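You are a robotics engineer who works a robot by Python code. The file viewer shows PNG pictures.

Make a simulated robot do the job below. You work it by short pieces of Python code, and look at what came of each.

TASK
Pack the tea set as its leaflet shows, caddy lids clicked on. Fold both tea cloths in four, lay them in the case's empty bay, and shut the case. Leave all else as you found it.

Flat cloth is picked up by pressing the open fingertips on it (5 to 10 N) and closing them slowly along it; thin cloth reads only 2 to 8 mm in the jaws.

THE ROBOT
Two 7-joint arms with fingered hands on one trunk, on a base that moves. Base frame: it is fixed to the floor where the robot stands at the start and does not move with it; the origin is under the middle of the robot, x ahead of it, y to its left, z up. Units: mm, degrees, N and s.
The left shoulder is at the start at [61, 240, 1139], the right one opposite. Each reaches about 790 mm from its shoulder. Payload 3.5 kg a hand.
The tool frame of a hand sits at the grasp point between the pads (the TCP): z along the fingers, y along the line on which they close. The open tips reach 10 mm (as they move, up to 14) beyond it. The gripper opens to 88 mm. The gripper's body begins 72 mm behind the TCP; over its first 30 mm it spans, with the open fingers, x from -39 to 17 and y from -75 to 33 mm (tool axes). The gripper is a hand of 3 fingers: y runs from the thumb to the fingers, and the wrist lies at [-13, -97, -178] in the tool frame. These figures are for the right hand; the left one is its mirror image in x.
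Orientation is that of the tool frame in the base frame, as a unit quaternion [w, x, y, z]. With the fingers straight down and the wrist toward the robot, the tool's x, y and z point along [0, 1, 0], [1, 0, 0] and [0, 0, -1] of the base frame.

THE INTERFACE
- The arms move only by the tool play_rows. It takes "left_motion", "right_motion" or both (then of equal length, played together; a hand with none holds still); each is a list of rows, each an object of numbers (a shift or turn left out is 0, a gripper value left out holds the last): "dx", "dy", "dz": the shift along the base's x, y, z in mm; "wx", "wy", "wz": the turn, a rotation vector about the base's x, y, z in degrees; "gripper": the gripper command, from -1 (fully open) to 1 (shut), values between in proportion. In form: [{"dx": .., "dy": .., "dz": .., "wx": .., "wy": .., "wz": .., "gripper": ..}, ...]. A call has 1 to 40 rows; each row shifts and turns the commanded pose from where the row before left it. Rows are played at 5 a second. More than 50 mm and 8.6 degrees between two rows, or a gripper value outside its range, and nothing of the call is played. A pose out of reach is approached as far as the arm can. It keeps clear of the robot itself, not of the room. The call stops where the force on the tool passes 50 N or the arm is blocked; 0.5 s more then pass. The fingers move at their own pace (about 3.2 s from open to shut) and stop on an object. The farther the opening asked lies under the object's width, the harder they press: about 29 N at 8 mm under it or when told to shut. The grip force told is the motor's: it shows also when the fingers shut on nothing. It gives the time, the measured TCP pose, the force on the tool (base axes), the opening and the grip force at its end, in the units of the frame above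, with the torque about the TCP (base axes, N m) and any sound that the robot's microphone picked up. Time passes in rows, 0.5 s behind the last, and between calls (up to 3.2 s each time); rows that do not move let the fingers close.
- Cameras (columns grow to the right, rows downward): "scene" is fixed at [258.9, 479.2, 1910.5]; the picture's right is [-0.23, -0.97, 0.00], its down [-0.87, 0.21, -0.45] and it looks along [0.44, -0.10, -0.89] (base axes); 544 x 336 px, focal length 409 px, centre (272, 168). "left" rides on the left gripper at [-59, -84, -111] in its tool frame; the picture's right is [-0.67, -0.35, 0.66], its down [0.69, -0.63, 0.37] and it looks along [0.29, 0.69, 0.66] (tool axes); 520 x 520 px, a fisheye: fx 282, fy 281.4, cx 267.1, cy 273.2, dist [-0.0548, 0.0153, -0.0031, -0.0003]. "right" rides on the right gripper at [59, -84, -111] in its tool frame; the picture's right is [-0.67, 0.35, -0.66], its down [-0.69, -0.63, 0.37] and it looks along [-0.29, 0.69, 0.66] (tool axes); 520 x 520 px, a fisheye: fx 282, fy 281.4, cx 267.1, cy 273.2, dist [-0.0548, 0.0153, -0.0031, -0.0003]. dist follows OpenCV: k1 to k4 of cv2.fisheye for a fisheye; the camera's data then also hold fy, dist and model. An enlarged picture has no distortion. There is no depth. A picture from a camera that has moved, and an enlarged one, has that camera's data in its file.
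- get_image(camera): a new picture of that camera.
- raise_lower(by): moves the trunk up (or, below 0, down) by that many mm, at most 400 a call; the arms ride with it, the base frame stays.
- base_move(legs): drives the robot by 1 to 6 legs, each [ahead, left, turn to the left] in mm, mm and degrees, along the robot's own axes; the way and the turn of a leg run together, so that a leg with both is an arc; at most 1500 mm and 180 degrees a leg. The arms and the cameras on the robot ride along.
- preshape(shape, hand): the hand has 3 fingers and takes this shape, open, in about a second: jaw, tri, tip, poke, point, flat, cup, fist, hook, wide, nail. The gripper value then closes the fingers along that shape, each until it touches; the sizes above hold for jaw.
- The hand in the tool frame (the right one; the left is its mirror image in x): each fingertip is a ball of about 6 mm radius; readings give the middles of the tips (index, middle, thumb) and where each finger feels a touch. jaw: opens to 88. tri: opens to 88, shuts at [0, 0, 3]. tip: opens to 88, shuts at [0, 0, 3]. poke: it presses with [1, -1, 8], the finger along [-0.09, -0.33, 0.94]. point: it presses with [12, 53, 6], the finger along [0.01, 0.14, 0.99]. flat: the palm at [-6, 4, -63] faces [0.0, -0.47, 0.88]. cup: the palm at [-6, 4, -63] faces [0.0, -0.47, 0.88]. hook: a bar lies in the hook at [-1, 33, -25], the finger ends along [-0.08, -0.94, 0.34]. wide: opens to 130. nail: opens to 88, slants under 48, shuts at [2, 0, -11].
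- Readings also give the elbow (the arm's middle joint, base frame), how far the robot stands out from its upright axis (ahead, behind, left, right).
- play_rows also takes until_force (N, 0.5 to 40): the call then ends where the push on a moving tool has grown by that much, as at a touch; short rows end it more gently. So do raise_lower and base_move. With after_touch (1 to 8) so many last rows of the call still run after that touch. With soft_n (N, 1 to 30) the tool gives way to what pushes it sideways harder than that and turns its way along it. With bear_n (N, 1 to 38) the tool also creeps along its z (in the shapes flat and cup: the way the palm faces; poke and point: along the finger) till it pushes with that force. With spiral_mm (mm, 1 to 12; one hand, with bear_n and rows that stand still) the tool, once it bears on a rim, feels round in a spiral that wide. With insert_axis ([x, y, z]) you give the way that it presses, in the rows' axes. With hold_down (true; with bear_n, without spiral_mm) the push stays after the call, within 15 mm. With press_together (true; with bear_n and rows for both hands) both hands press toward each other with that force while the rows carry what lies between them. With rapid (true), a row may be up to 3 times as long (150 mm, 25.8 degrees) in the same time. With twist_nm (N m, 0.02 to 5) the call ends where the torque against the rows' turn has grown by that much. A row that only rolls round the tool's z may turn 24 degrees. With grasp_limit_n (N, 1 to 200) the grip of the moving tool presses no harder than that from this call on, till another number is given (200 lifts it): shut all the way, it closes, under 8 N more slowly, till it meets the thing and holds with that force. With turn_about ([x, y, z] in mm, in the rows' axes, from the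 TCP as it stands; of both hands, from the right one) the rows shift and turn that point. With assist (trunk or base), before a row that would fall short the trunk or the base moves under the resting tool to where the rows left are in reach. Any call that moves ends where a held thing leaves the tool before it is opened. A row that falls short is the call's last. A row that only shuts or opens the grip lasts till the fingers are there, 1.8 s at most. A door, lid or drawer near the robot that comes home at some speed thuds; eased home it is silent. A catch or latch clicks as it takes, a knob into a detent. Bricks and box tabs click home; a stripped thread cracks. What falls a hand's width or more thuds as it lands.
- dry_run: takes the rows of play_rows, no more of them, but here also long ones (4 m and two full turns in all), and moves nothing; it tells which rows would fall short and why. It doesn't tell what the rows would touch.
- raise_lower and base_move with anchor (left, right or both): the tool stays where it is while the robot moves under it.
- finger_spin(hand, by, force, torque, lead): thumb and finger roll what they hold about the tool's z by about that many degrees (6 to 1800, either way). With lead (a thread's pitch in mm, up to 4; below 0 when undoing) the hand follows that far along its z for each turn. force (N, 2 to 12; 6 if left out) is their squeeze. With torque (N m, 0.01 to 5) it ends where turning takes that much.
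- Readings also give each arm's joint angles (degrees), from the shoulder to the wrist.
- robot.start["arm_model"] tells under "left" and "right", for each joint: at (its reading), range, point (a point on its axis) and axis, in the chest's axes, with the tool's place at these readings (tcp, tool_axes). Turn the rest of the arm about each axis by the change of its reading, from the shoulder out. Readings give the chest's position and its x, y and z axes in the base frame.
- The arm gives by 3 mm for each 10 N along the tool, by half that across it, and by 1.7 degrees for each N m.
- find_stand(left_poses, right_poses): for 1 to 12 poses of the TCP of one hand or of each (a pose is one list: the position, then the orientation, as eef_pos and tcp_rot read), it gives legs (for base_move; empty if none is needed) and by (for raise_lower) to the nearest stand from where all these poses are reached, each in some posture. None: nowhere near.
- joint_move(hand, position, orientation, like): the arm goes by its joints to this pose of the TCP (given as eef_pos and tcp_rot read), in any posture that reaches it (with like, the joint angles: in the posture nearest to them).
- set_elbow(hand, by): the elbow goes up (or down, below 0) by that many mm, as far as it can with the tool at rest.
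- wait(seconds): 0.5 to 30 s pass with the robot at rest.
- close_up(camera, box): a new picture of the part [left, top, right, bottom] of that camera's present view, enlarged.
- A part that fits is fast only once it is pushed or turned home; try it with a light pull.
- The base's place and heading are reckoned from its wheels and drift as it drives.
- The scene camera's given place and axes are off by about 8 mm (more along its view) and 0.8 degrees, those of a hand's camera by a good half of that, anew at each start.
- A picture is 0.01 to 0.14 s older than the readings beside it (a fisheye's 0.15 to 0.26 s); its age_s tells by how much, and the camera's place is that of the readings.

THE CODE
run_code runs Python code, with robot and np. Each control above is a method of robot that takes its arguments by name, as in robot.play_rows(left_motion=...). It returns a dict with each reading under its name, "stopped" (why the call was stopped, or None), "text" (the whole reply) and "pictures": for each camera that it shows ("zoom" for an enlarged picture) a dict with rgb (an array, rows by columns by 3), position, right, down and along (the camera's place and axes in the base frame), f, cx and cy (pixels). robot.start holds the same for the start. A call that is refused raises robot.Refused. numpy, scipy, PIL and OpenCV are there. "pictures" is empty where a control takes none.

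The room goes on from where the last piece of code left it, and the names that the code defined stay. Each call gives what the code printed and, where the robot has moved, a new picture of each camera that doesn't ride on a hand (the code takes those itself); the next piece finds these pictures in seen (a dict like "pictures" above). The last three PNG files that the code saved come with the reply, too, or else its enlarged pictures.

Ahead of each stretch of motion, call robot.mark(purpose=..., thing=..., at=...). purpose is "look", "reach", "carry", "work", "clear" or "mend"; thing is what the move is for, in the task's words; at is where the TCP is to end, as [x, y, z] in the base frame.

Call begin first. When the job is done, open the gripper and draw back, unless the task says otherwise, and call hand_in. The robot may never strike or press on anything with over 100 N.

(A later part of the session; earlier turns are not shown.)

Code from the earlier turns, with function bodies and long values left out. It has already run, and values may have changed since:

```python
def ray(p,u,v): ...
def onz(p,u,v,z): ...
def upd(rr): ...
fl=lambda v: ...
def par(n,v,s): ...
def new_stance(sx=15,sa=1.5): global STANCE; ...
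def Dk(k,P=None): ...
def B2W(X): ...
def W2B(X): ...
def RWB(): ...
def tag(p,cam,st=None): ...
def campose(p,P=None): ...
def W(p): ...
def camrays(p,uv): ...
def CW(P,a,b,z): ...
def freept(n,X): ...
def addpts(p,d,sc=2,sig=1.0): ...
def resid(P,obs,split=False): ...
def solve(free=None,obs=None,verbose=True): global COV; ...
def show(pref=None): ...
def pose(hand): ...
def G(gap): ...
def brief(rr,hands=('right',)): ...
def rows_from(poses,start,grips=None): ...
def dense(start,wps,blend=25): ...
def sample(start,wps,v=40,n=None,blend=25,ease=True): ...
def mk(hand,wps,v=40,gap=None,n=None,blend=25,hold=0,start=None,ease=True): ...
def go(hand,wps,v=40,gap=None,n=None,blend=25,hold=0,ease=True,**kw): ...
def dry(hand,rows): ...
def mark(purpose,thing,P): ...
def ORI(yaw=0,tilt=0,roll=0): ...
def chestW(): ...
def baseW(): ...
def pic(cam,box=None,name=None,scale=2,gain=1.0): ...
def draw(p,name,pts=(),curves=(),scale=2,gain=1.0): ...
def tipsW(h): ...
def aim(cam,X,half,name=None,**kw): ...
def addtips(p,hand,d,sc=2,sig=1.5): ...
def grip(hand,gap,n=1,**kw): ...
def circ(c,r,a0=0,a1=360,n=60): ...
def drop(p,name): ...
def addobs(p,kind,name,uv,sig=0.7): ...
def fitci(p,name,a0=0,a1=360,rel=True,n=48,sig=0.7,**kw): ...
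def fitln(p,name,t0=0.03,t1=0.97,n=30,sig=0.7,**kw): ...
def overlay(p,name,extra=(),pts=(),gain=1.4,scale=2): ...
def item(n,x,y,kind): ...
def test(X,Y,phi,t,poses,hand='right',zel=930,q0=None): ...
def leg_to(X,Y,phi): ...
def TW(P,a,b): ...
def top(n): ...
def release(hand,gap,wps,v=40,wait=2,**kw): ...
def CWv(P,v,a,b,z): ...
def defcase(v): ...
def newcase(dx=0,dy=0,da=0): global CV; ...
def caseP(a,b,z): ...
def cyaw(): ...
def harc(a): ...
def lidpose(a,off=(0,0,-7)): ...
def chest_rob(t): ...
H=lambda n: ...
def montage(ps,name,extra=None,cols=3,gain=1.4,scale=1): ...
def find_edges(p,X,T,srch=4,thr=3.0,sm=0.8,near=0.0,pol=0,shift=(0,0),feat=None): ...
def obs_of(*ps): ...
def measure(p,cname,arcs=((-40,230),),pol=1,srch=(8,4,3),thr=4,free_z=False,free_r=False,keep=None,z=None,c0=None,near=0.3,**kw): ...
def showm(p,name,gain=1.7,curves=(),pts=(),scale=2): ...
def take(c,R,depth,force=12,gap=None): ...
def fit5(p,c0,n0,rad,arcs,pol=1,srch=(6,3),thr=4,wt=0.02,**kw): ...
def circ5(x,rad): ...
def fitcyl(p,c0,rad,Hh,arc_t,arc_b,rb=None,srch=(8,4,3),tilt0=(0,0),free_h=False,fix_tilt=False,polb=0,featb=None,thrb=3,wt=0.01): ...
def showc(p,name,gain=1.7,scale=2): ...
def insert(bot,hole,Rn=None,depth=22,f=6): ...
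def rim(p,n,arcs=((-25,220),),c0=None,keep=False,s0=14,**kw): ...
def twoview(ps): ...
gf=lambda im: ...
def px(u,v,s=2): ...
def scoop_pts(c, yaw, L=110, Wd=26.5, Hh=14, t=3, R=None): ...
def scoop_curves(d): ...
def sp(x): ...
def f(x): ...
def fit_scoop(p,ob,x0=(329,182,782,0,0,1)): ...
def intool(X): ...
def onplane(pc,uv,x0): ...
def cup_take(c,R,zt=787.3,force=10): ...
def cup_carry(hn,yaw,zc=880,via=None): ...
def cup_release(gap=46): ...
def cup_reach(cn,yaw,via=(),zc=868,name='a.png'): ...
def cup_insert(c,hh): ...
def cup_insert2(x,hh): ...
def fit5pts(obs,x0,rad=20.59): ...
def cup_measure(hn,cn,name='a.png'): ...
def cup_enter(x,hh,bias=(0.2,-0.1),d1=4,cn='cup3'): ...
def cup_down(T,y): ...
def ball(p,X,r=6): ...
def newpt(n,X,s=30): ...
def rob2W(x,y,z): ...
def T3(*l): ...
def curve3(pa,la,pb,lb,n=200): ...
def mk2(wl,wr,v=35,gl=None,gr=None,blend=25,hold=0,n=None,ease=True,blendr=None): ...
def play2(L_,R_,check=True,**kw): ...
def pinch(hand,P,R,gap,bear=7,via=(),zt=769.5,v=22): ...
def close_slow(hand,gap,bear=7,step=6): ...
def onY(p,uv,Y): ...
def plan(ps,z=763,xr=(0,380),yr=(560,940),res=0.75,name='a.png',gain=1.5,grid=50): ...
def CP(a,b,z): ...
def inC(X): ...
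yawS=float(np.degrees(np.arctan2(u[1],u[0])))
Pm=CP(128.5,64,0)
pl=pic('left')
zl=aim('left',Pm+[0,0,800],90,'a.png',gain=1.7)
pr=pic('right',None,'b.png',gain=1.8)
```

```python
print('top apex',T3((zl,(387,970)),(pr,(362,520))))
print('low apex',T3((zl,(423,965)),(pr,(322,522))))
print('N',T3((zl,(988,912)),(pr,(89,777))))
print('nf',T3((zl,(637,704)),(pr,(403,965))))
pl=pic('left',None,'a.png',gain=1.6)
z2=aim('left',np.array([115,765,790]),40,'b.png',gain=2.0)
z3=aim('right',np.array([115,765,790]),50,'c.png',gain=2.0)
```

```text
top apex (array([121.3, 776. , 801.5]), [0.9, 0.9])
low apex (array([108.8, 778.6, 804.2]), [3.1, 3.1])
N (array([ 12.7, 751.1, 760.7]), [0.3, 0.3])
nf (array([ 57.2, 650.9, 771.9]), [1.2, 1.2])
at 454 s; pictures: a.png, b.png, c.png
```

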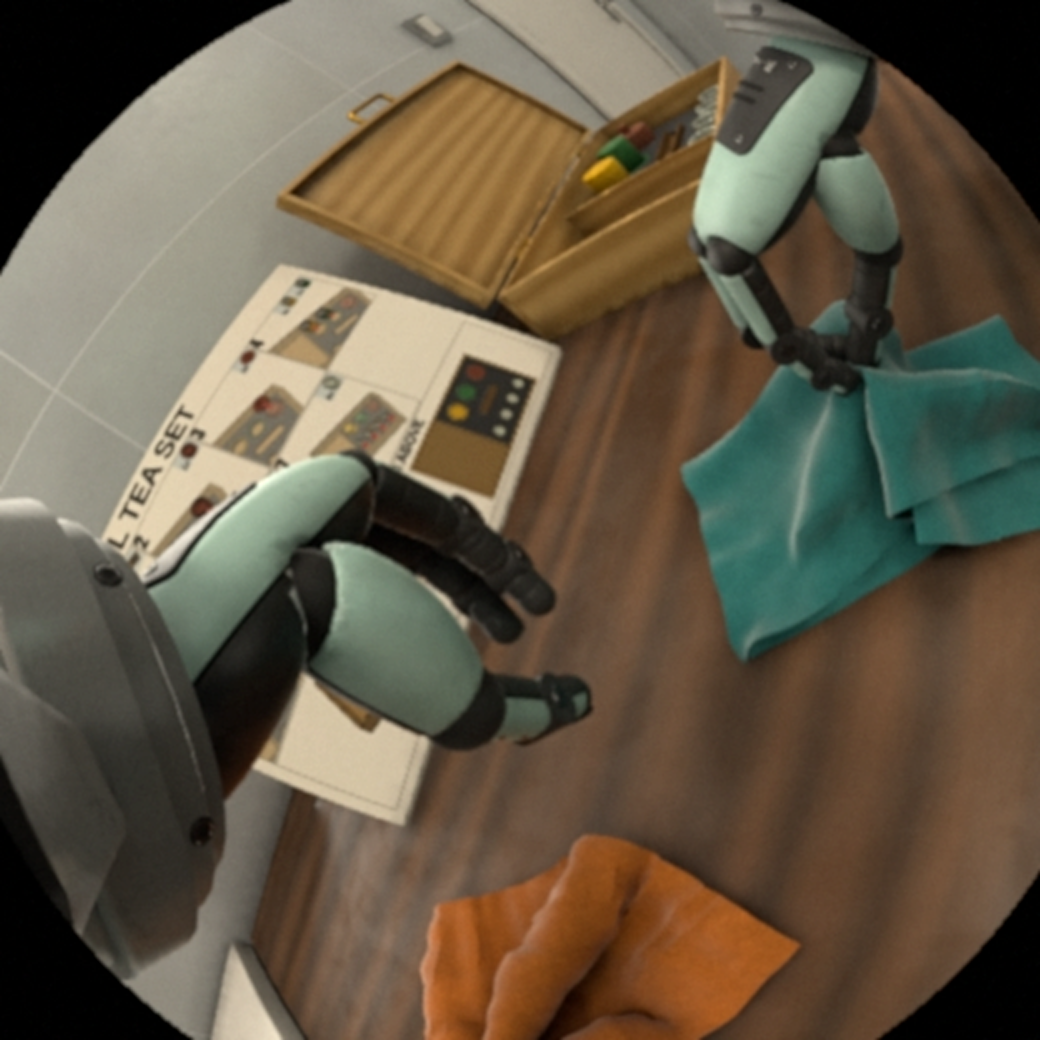

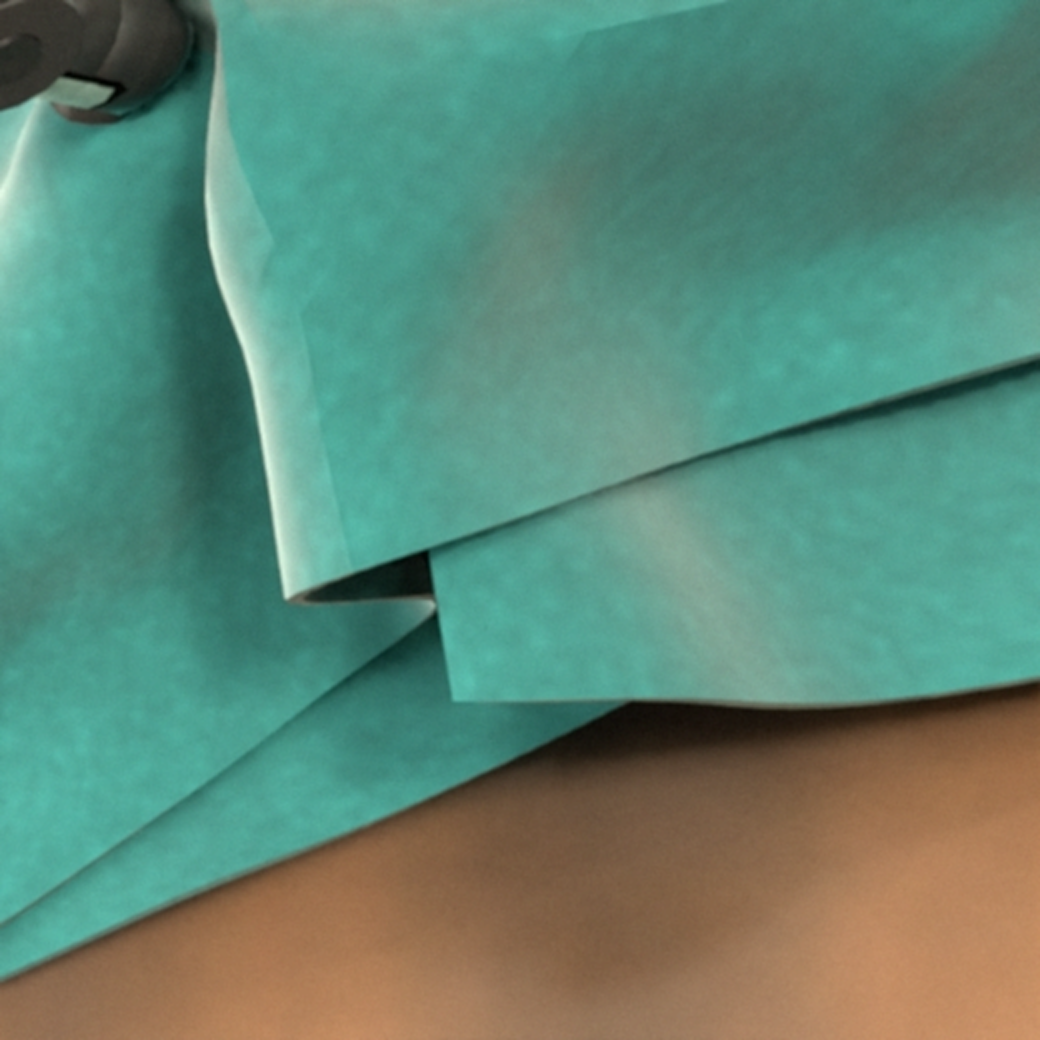

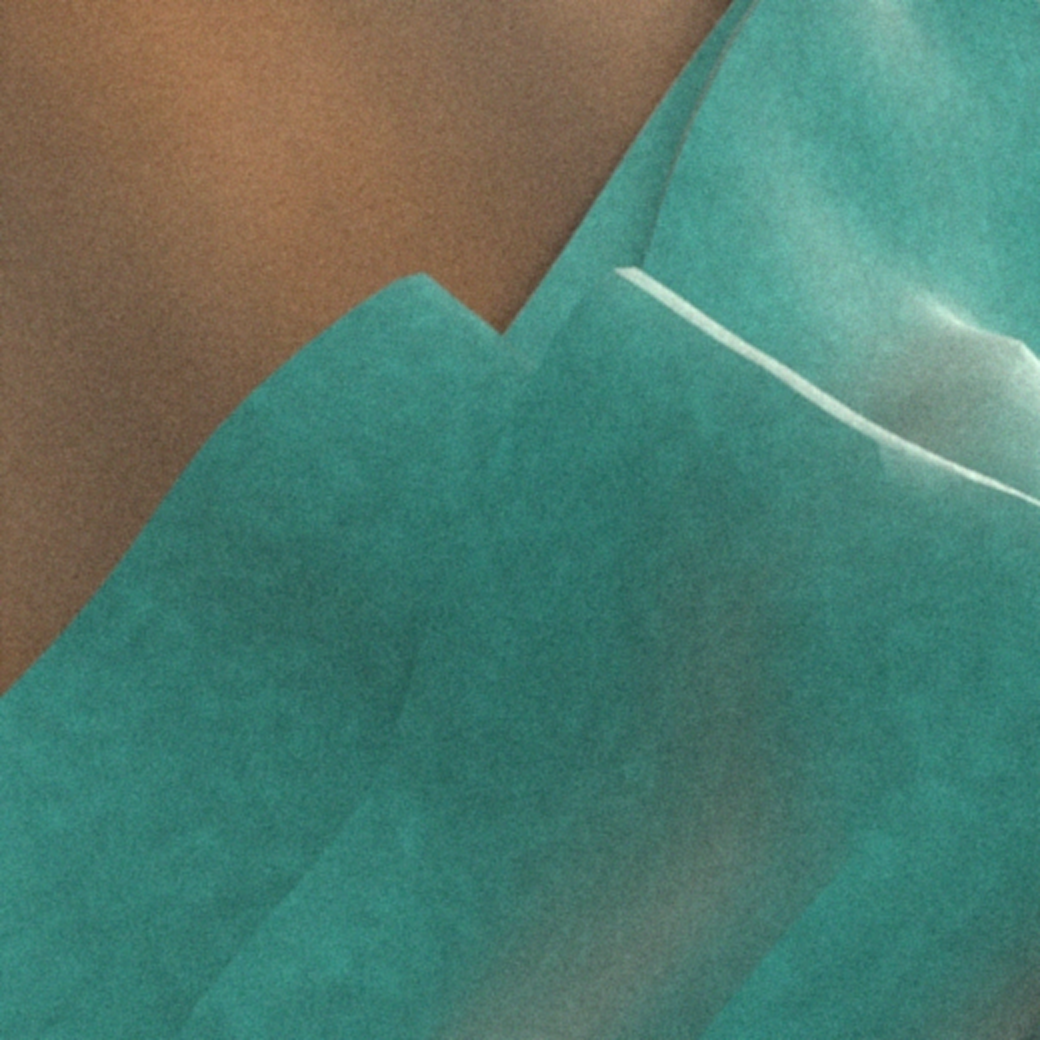

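```python
wps=[(Pm+[3,-3,890],ORI(yawS,4)),(np.array([160,670,955.]),ORI(14,10))]
rows=mk('right',wps,v=18,blend=30)
dry('right',rows)
mark('carry','teal tea cloth',wps[-1][0])
r=brief(robot.play_rows(right_motion=rows))
pl=pic('left',None,'a.png',gain=1.6); pr=pic('right',None,'b.png',gain=1.8)
zs=aim('scene',np.array([160,670,900]),70,'c.png',gain=1.4)
```

```text
every row is in reach
right fingertips at the last pose, as now bent (base frame): [[457.0, 629.0, 954.0], [459.0, 613.0, 955.0], [450.0, 621.0, 955.0]]
t=456.7 stop=None
 right: W[160.  669.9 955.3] rot[-0.2 -9.8 14.1] F[-0.6 -0.5 -1.5] gap 4.0 grip 28.9 elbow [ 20. 380. 972.] q[61, 42, -36, 136, 82, -130, 106]
  > right joints allow a turn about the tool's z of: [30.0, -150.0]
at 458 s; pictures: scene, a.png, b.png, c.png
```

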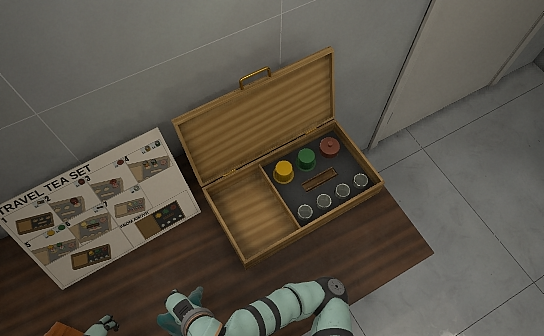

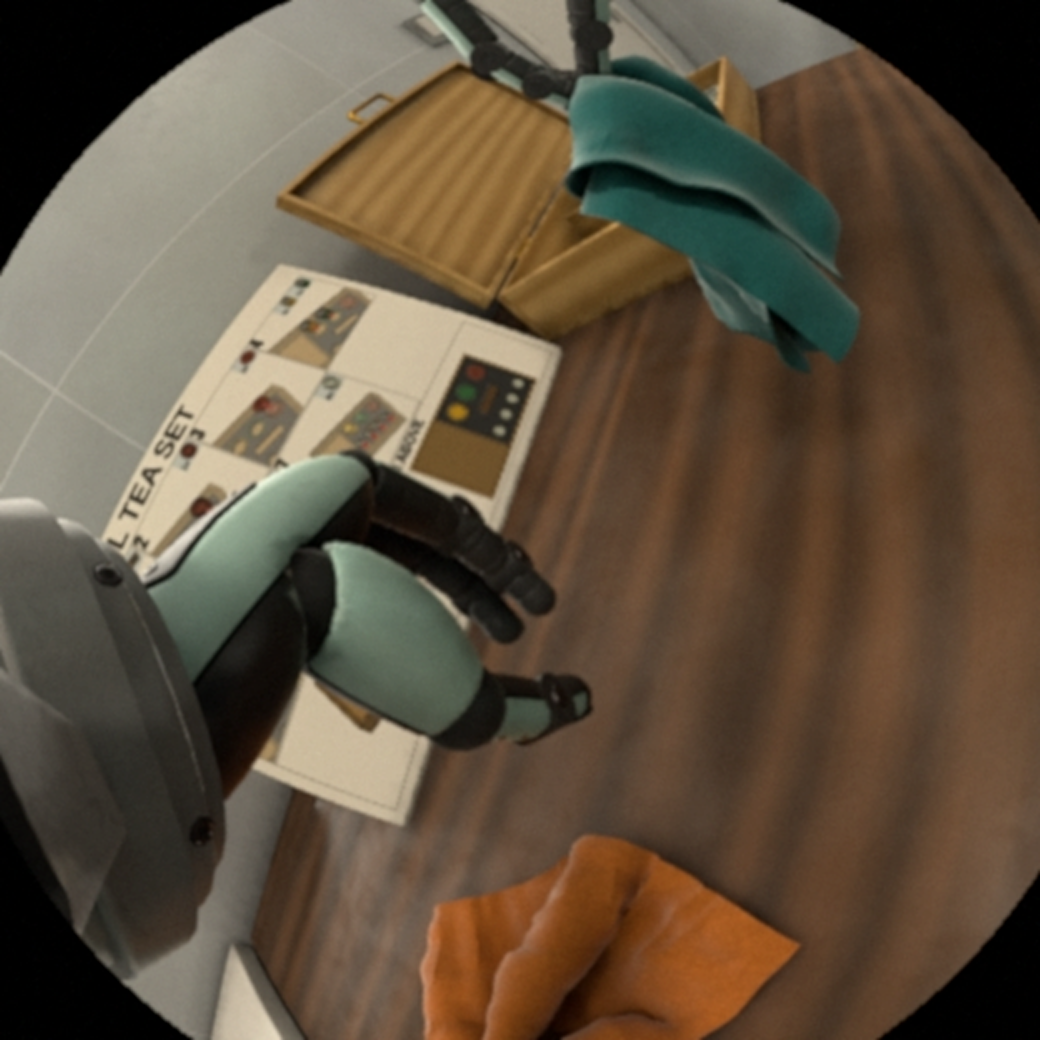

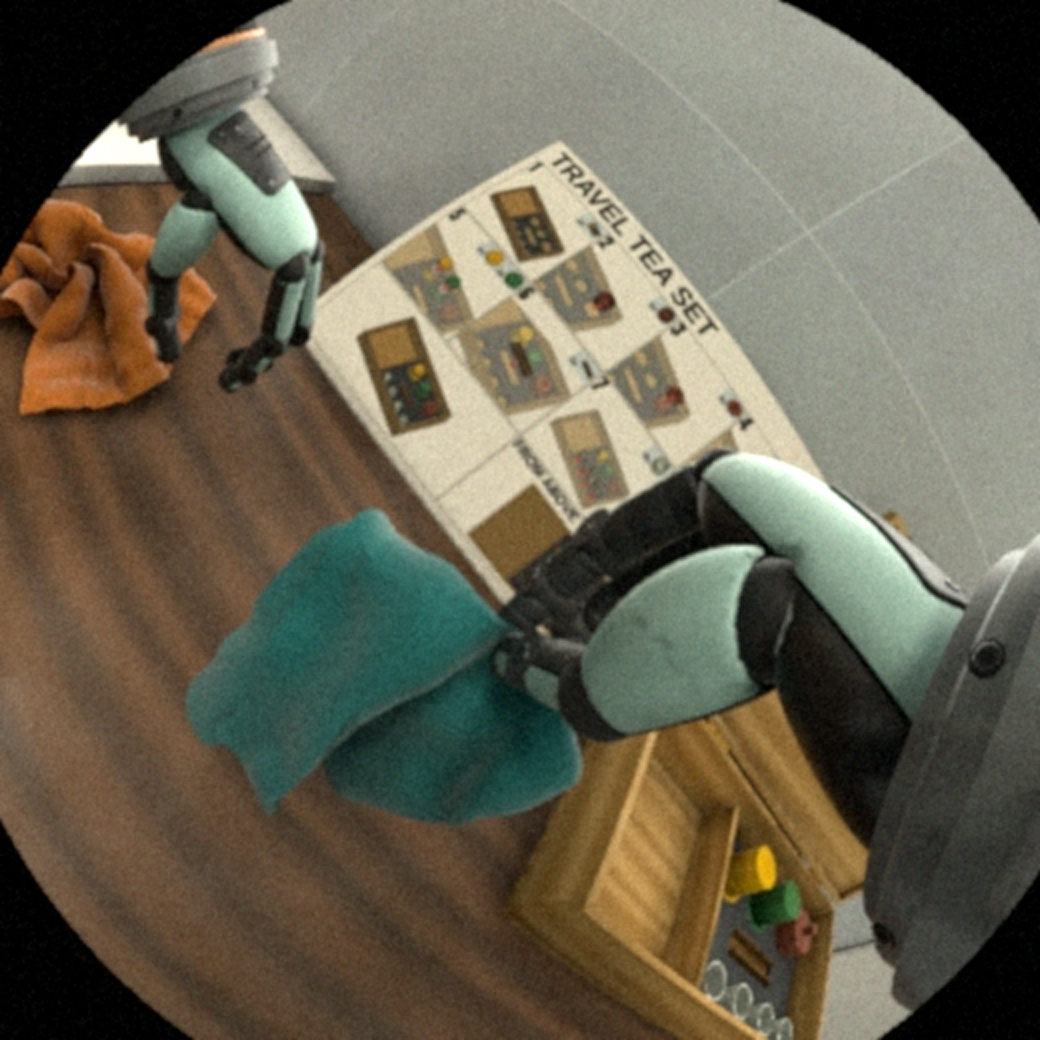

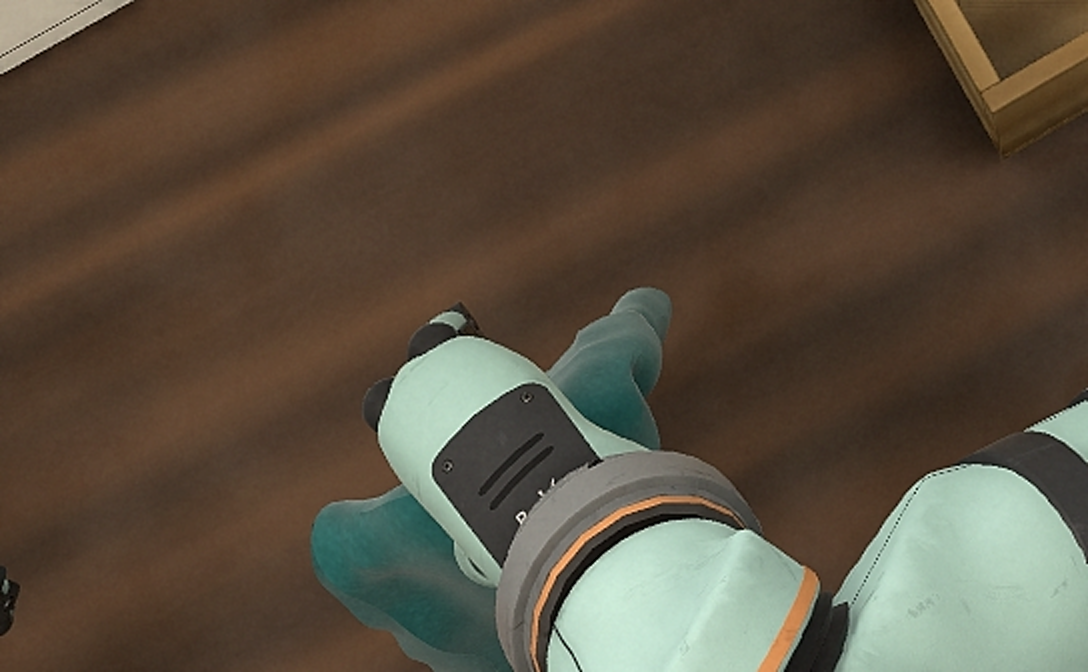

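```python
zl=pic('left',[255,5,455,205],'a.png',gain=1.9); zr=pic('right',[80,230,300,450],'b.png',gain=2.0)
```

```text
at 458 s; pictures: a.png, b.png
```

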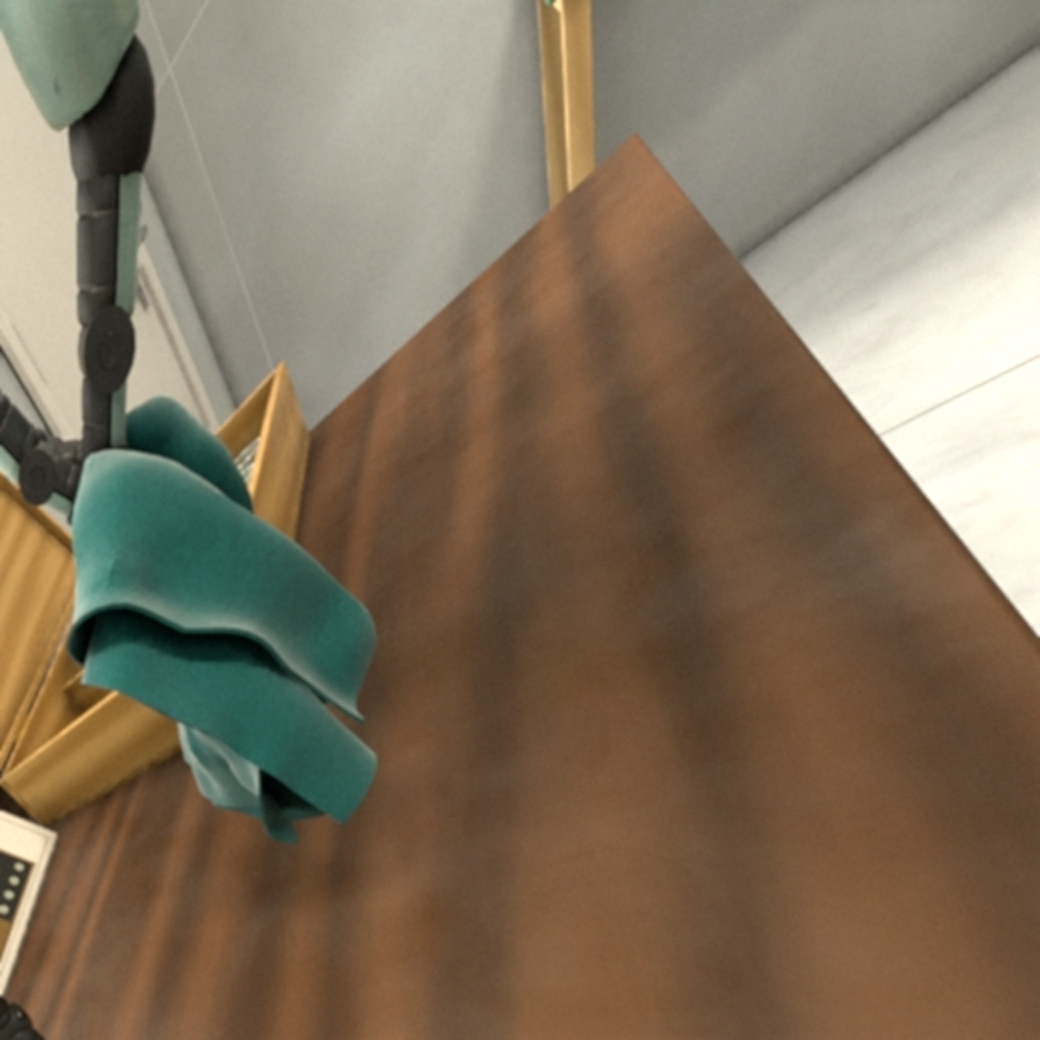

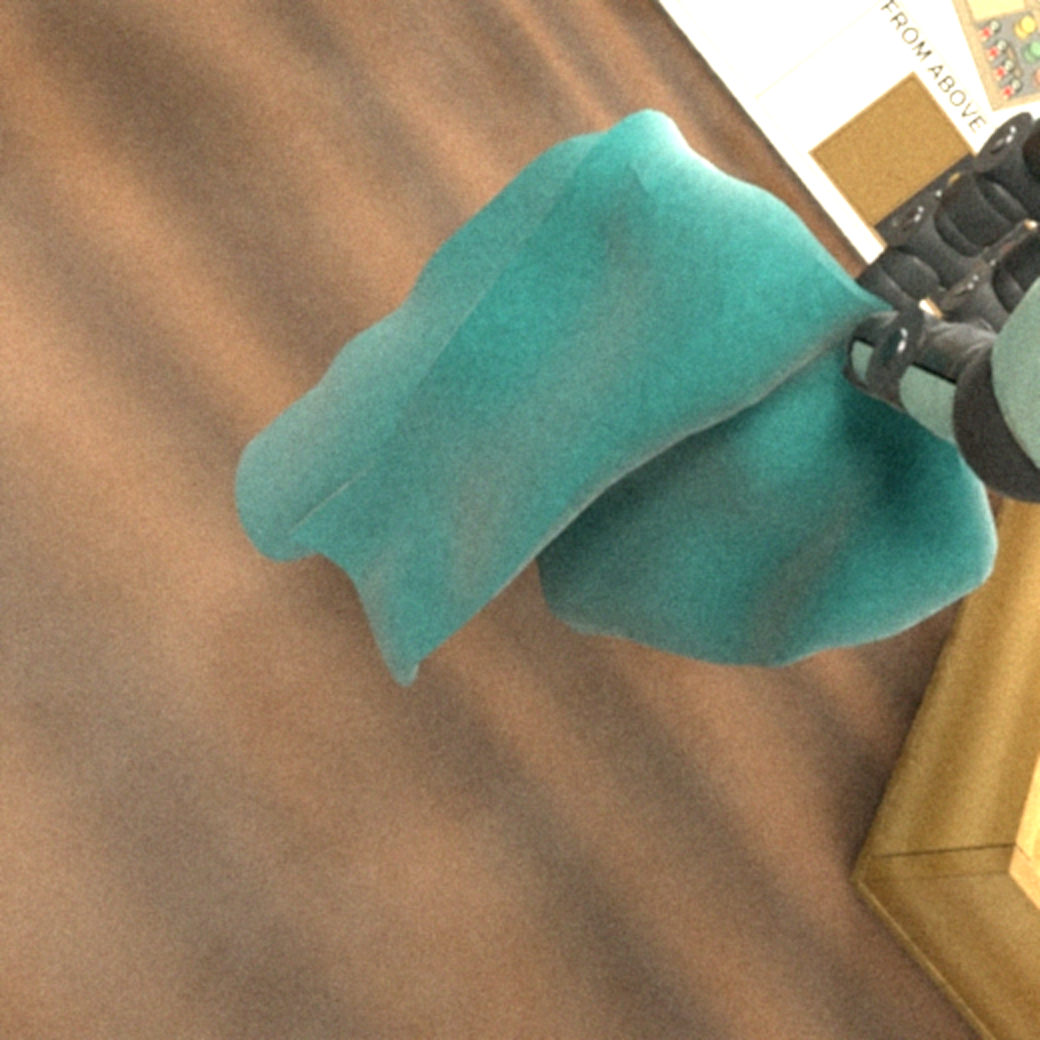

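```python
P0,R0=pose('right')
for nm,a,b in [('top apex L',(68,640),(650,112)),('low apex L',(83,683),(590,135)),('low bulge',(376,765),(238,490)),('top corner',(363,720),(285,540)),('pleat tip',(375,640),(405,683)),('apex R',(160,398),(990,560))]:
    X,e=T3((zl,a),(zr,b)); print(nm,X.round(),e,'tool',(R0.T@(X-P0)).round())
def epi(pa,uv,rng=(80,330)):
    o,d=ray(W(pa),*px(*uv)); return np.array([o+d/np.linalg.norm(d)*s for s in np.linspace(*rng,30)])
draw(zr,'b.png',curves=[epi(zl,uv) for uv in [(343,822),(363,720),(295,838),(215,805)]],gain=1.8)
draw(zl,'a.png',curves=[epi(zr,uv) for uv in [(405,683),(550,608),(990,570),(285,540)]],gain=1.8)
```

```text
top apex L [171. 728. 937.] [0.8, 0.8] tool [53. 21. 22.]
low apex L [170. 732. 924.] [3.1, 3.1] tool [58. 20. 35.]
low bulge [118. 717. 842.] [0.9, 0.9] tool [ 56. -49. 106.]
top corner [118. 704. 851.] [1.2, 1.2] tool [ 43. -50.  97.]
pleat tip [115. 670. 856.] [0.3, 0.3] tool [ 11. -60.  90.]
apex R [155. 632. 950.] [0.8, 0.8] tool [-36. -15.   3.]
at 458 s; pictures: b.png, a.png
```

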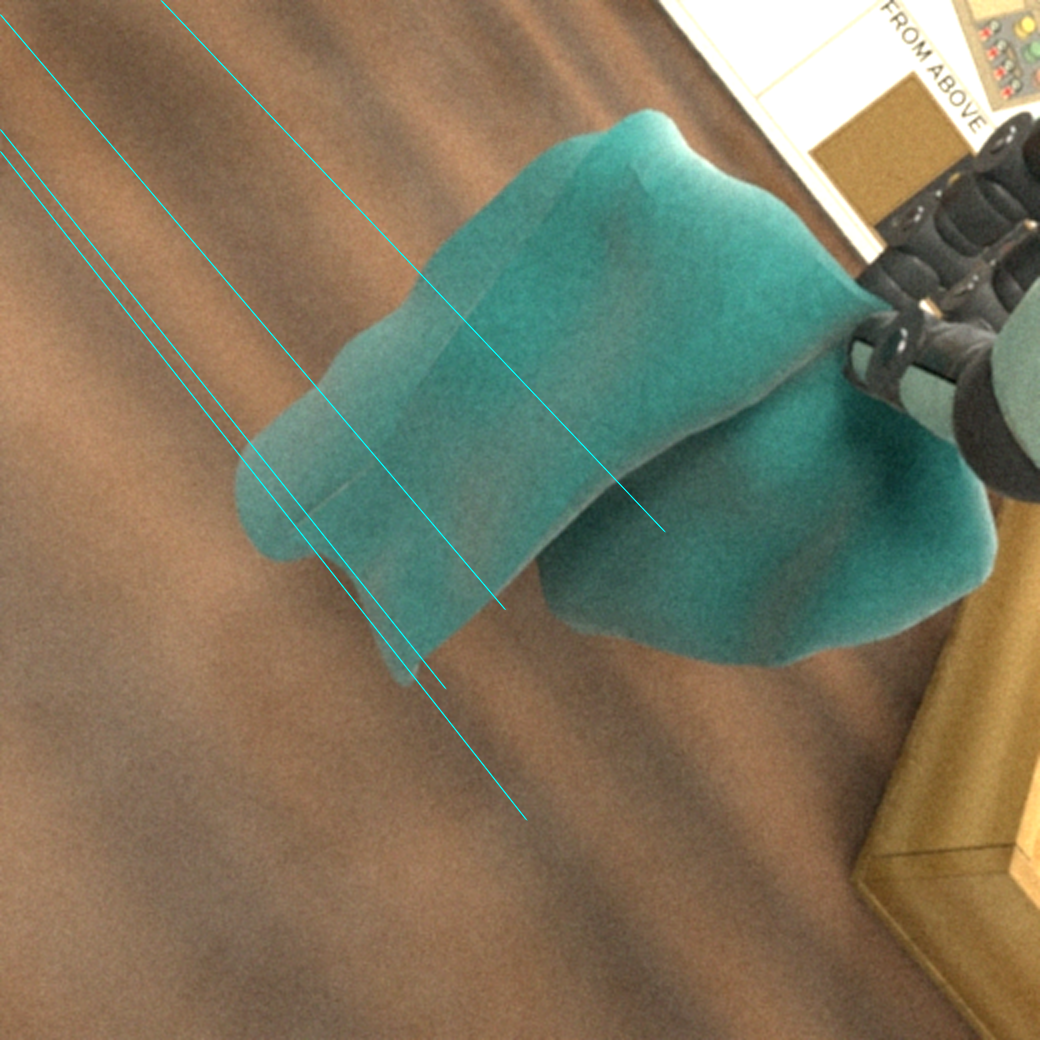

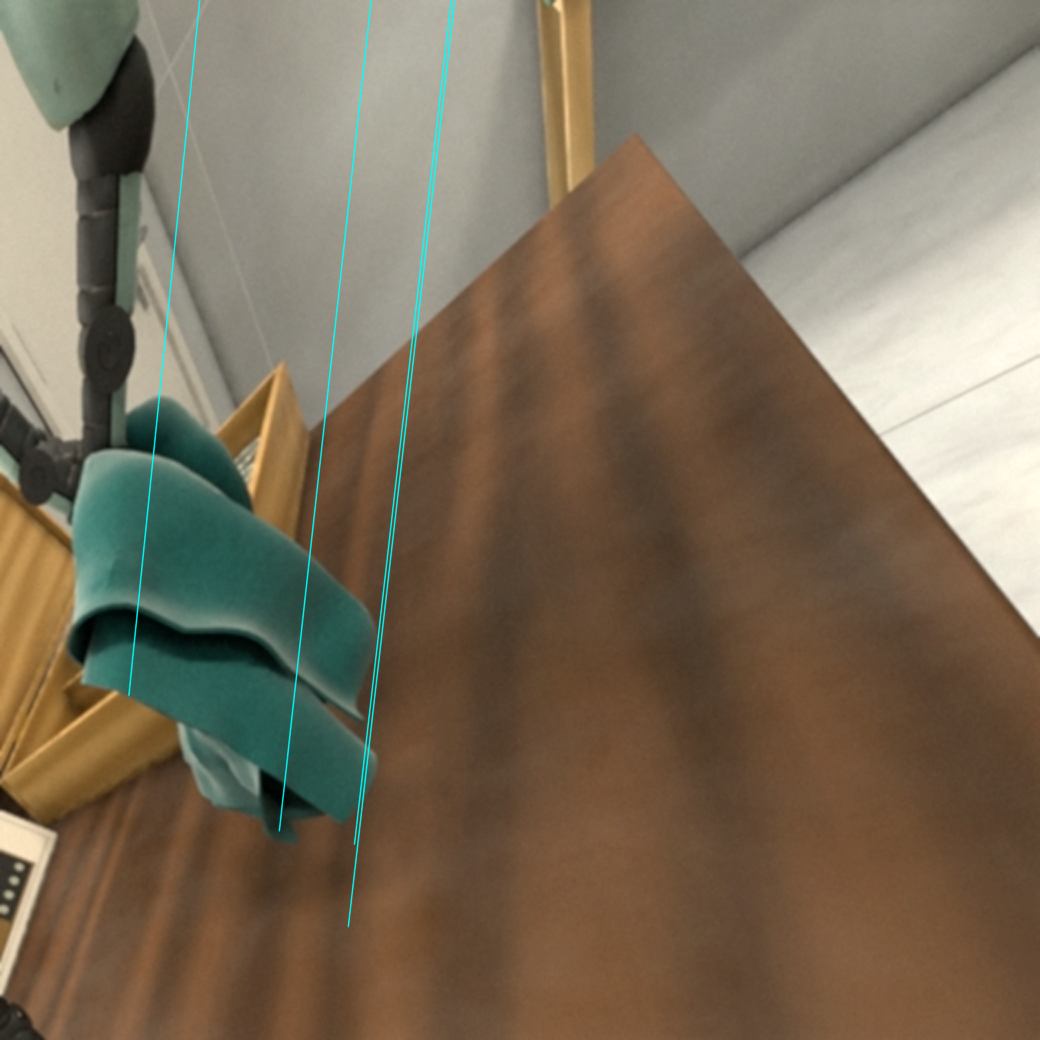

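```python
print(caseP(8,284,763),caseP(239,284,763),caseP(8,451,763),caseP(239,451,763))
yc=cyaw()
wps=[(np.array([150,470,925.]),ORI(6,8)),(np.array([190,402,895.]),ORI(yc,4)),(np.array([265,402,872.]),ORI(yc,-4)),(np.array([322,403,850.]),ORI(yc,-10))]
ra=mk('right',wps[:2],v=40,blend=40); 
rows=mk('right',wps,v=24,blend=35)
print(len(rows)); dry('right',rows)
mark('carry','teal tea cloth',wps[-1][0])
r=brief(robot.play_rows(right_motion=rows))
pr=pic('right',None,'b.png',gain=1.8)
zs=aim('scene',np.array([320,410,800]),70,'c.png',gain=1.4)
zl=aim('left',np.array([300,410,830]),50,'a.png',gain=1.7)
```

```text
[218.87563209 325.48708422 763.        ] [449.82993638 330.08157348 763.        ] [215.55407493 492.45404879 763.        ] [446.50837921 497.04853805 763.        ]
19
every row is in reach
right fingertips at the last pose, as now bent (base frame): [[675.0, 403.0, 845.0], [674.0, 387.0, 848.0], [667.0, 397.0, 850.0]]
t=462.3 stop=None
 right: W[321.9 403.4 849.4] rot[0.2 9.9 1.1] F[-0.7  0.5 -1.5] gap 4.0 grip 29.2 elbow [-18. 335. 967.] q[52, 48, -15, 78, 78, -100, 45]
  > right joints allow a turn about the tool's z of: [110.0, -60.0]
at 462 s; pictures: scene, b.png, c.png, a.png
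```

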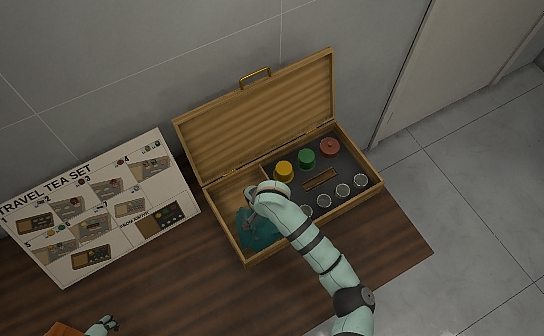

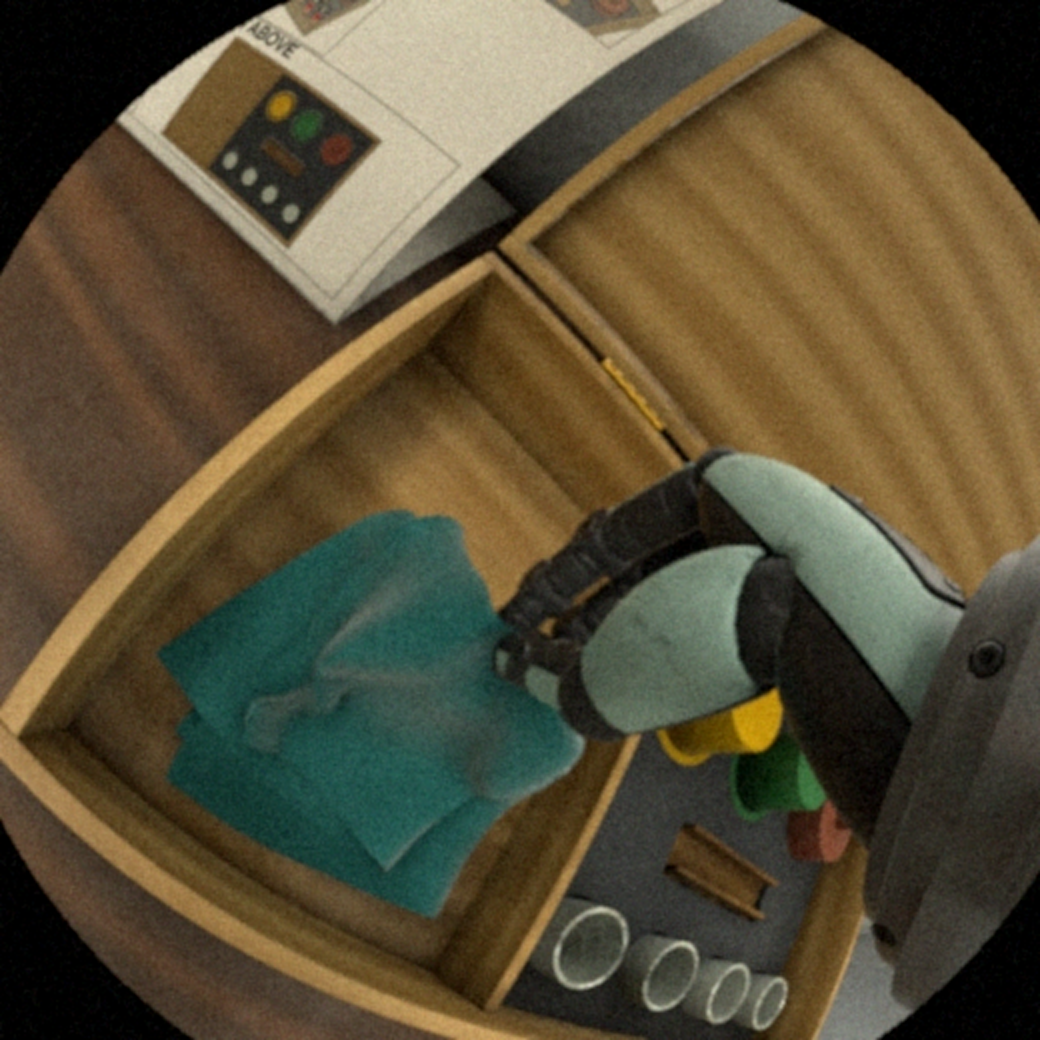

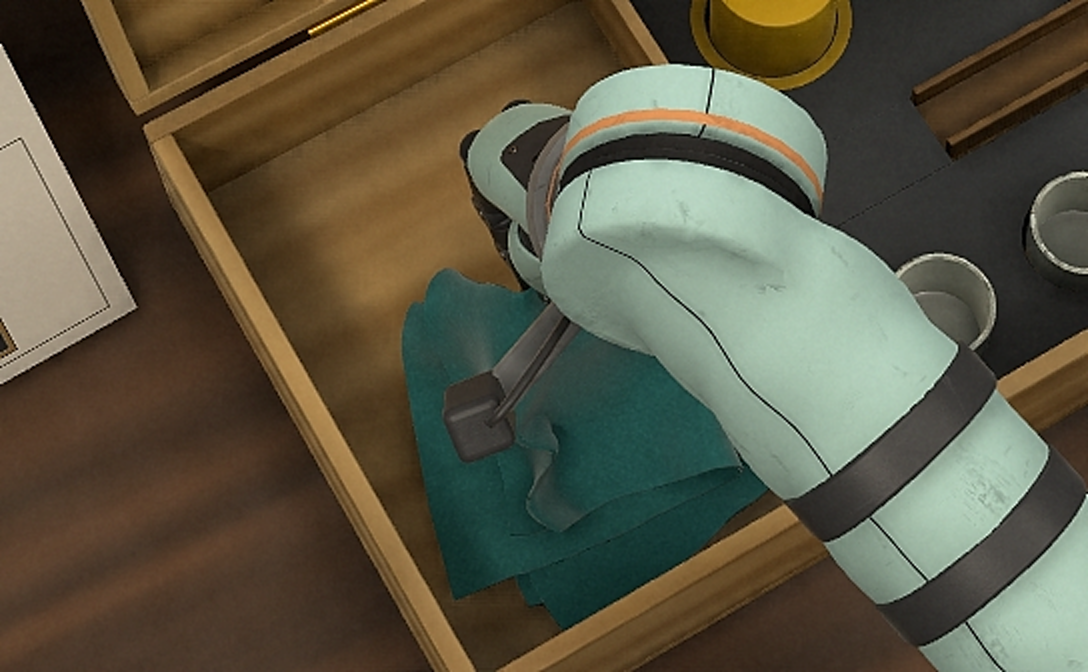

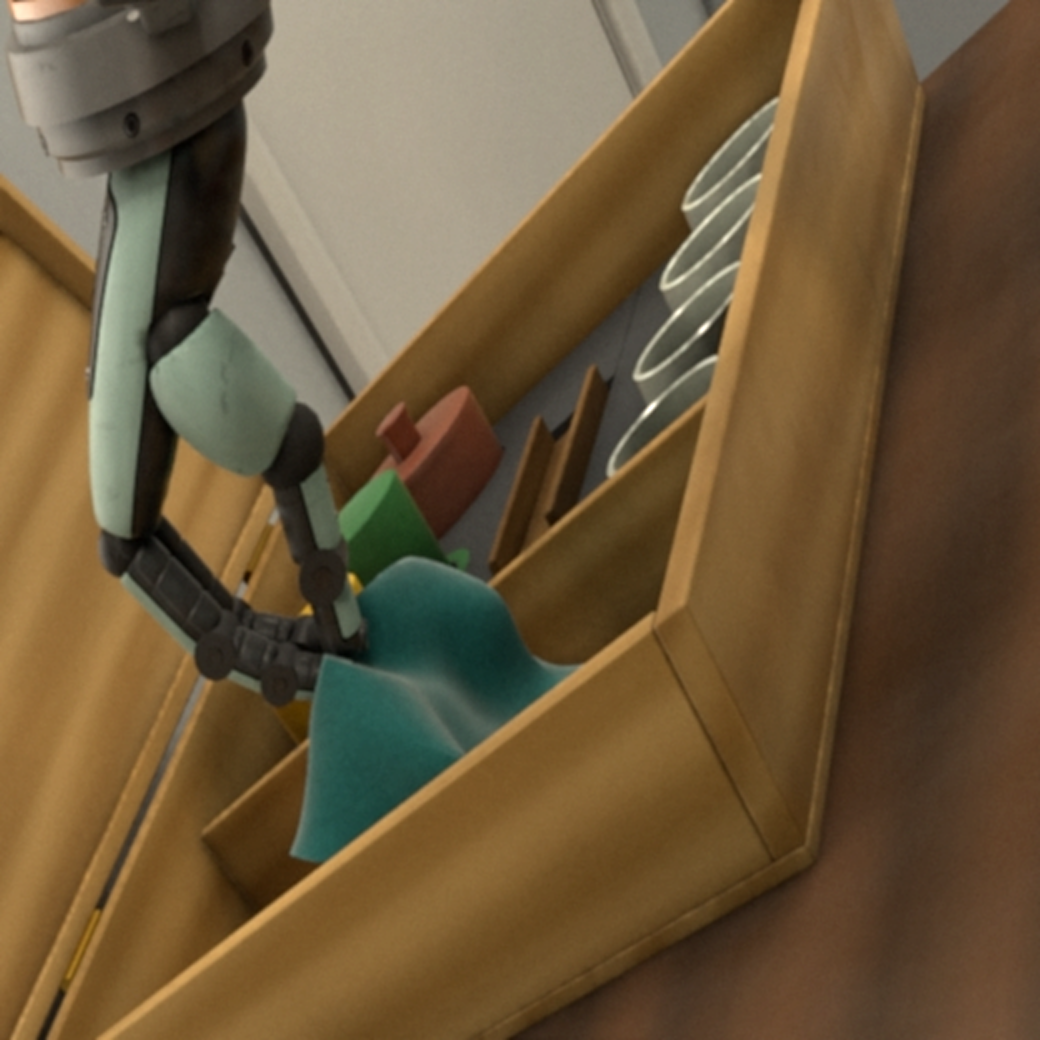

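```python
for nm,a,b in [('N (upper half)',(160,653),(455,599)),('F',(168,778),(568,629)),('nf',(389,869),(738,466)),('near top corner',(232,742),(511,535))]:
    X,e=T3((pr,a),(zs,b)); print(nm,X.round(),e)
print('ff',onz(W(pr),*px(435,916),767).round())
z2=pic('right',[65,240,305,480],'b.png',gain=2.2)
```

```text
N (upper half) [264. 481. 750.] [0.1, 0.1]
F [230. 450. 764.] [1.2, 1.2]
nf [253. 366. 774.] [3.0, 3.0]
near top corner [258. 451. 812.] [7.1, 7.1]
ff [247. 331. 767.]
at 462 s; pictures: b.png
```

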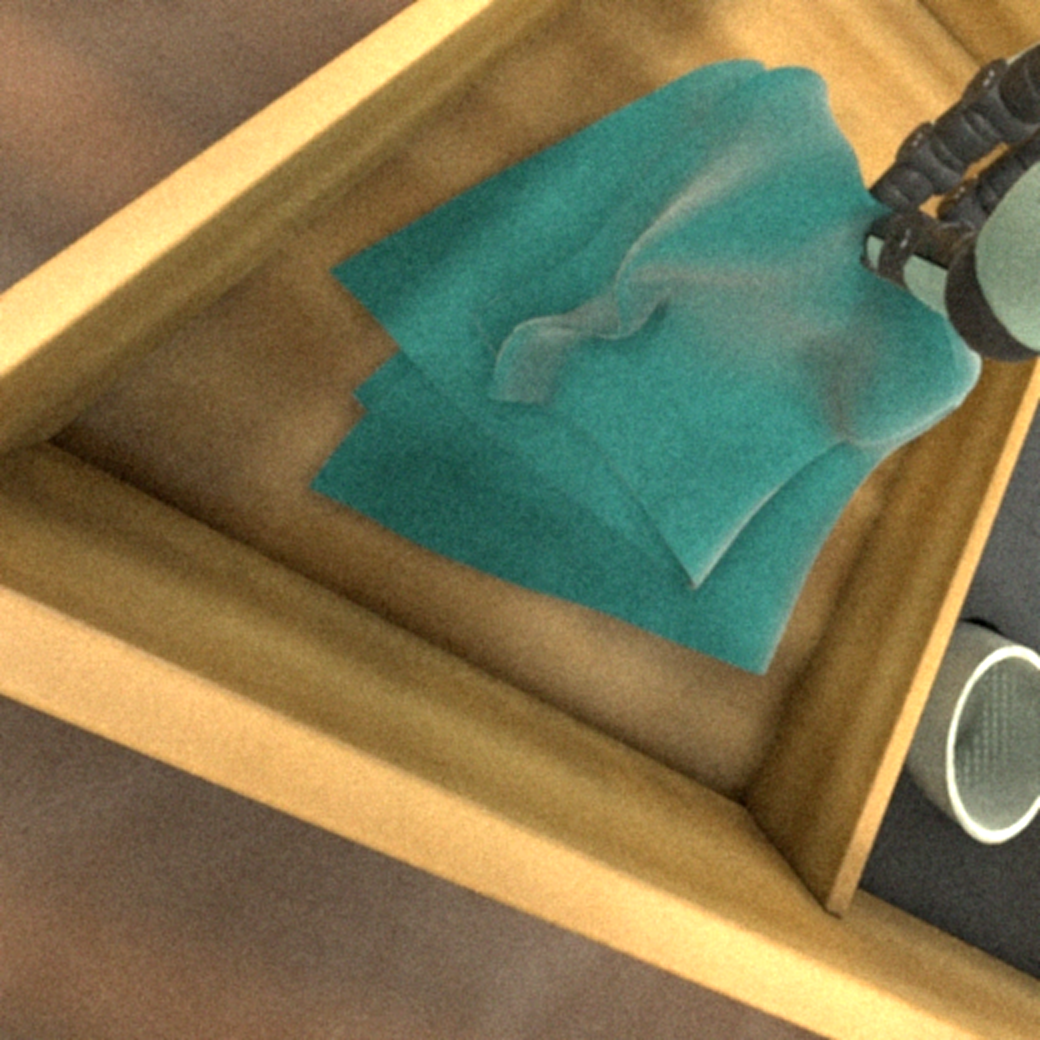

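```python
wps=[(np.array([362,409,812.]),ORI(yc,-13)),(np.array([386,413,784.]),ORI(yc,-15))]
rows=mk('right',wps,v=12,blend=20)
print(len(rows)); dry('right',rows)
mark('carry','teal tea cloth',wps[-1][0])
r=brief(robot.play_rows(right_motion=rows,until_force=8))
pr=pic('right',None,'b.png',gain=2.0)
zs=aim('scene',np.array([320,410,800]),70,'c.png',gain=1.5)
```

```text
9
every row is in reach
right fingertips at the last pose, as now bent (base frame): [[735.0, 426.0, 779.0], [734.0, 410.0, 782.0], [727.0, 420.0, 784.0]]
t=467.1 stop=None
 right: W[386.1 412.3 784.6] rot[-0.2 15.3  1.3] F[-0.7  0.3 -1.1] gap 4.0 grip 29.3 elbow [ 49. 415. 997.] q[69, 35, -21, 37, 68, -83, 23]
  > right joints allow a turn about the tool's z of: [50.0, -10.0]
at 467 s; pictures: scene, b.png, c.png
```

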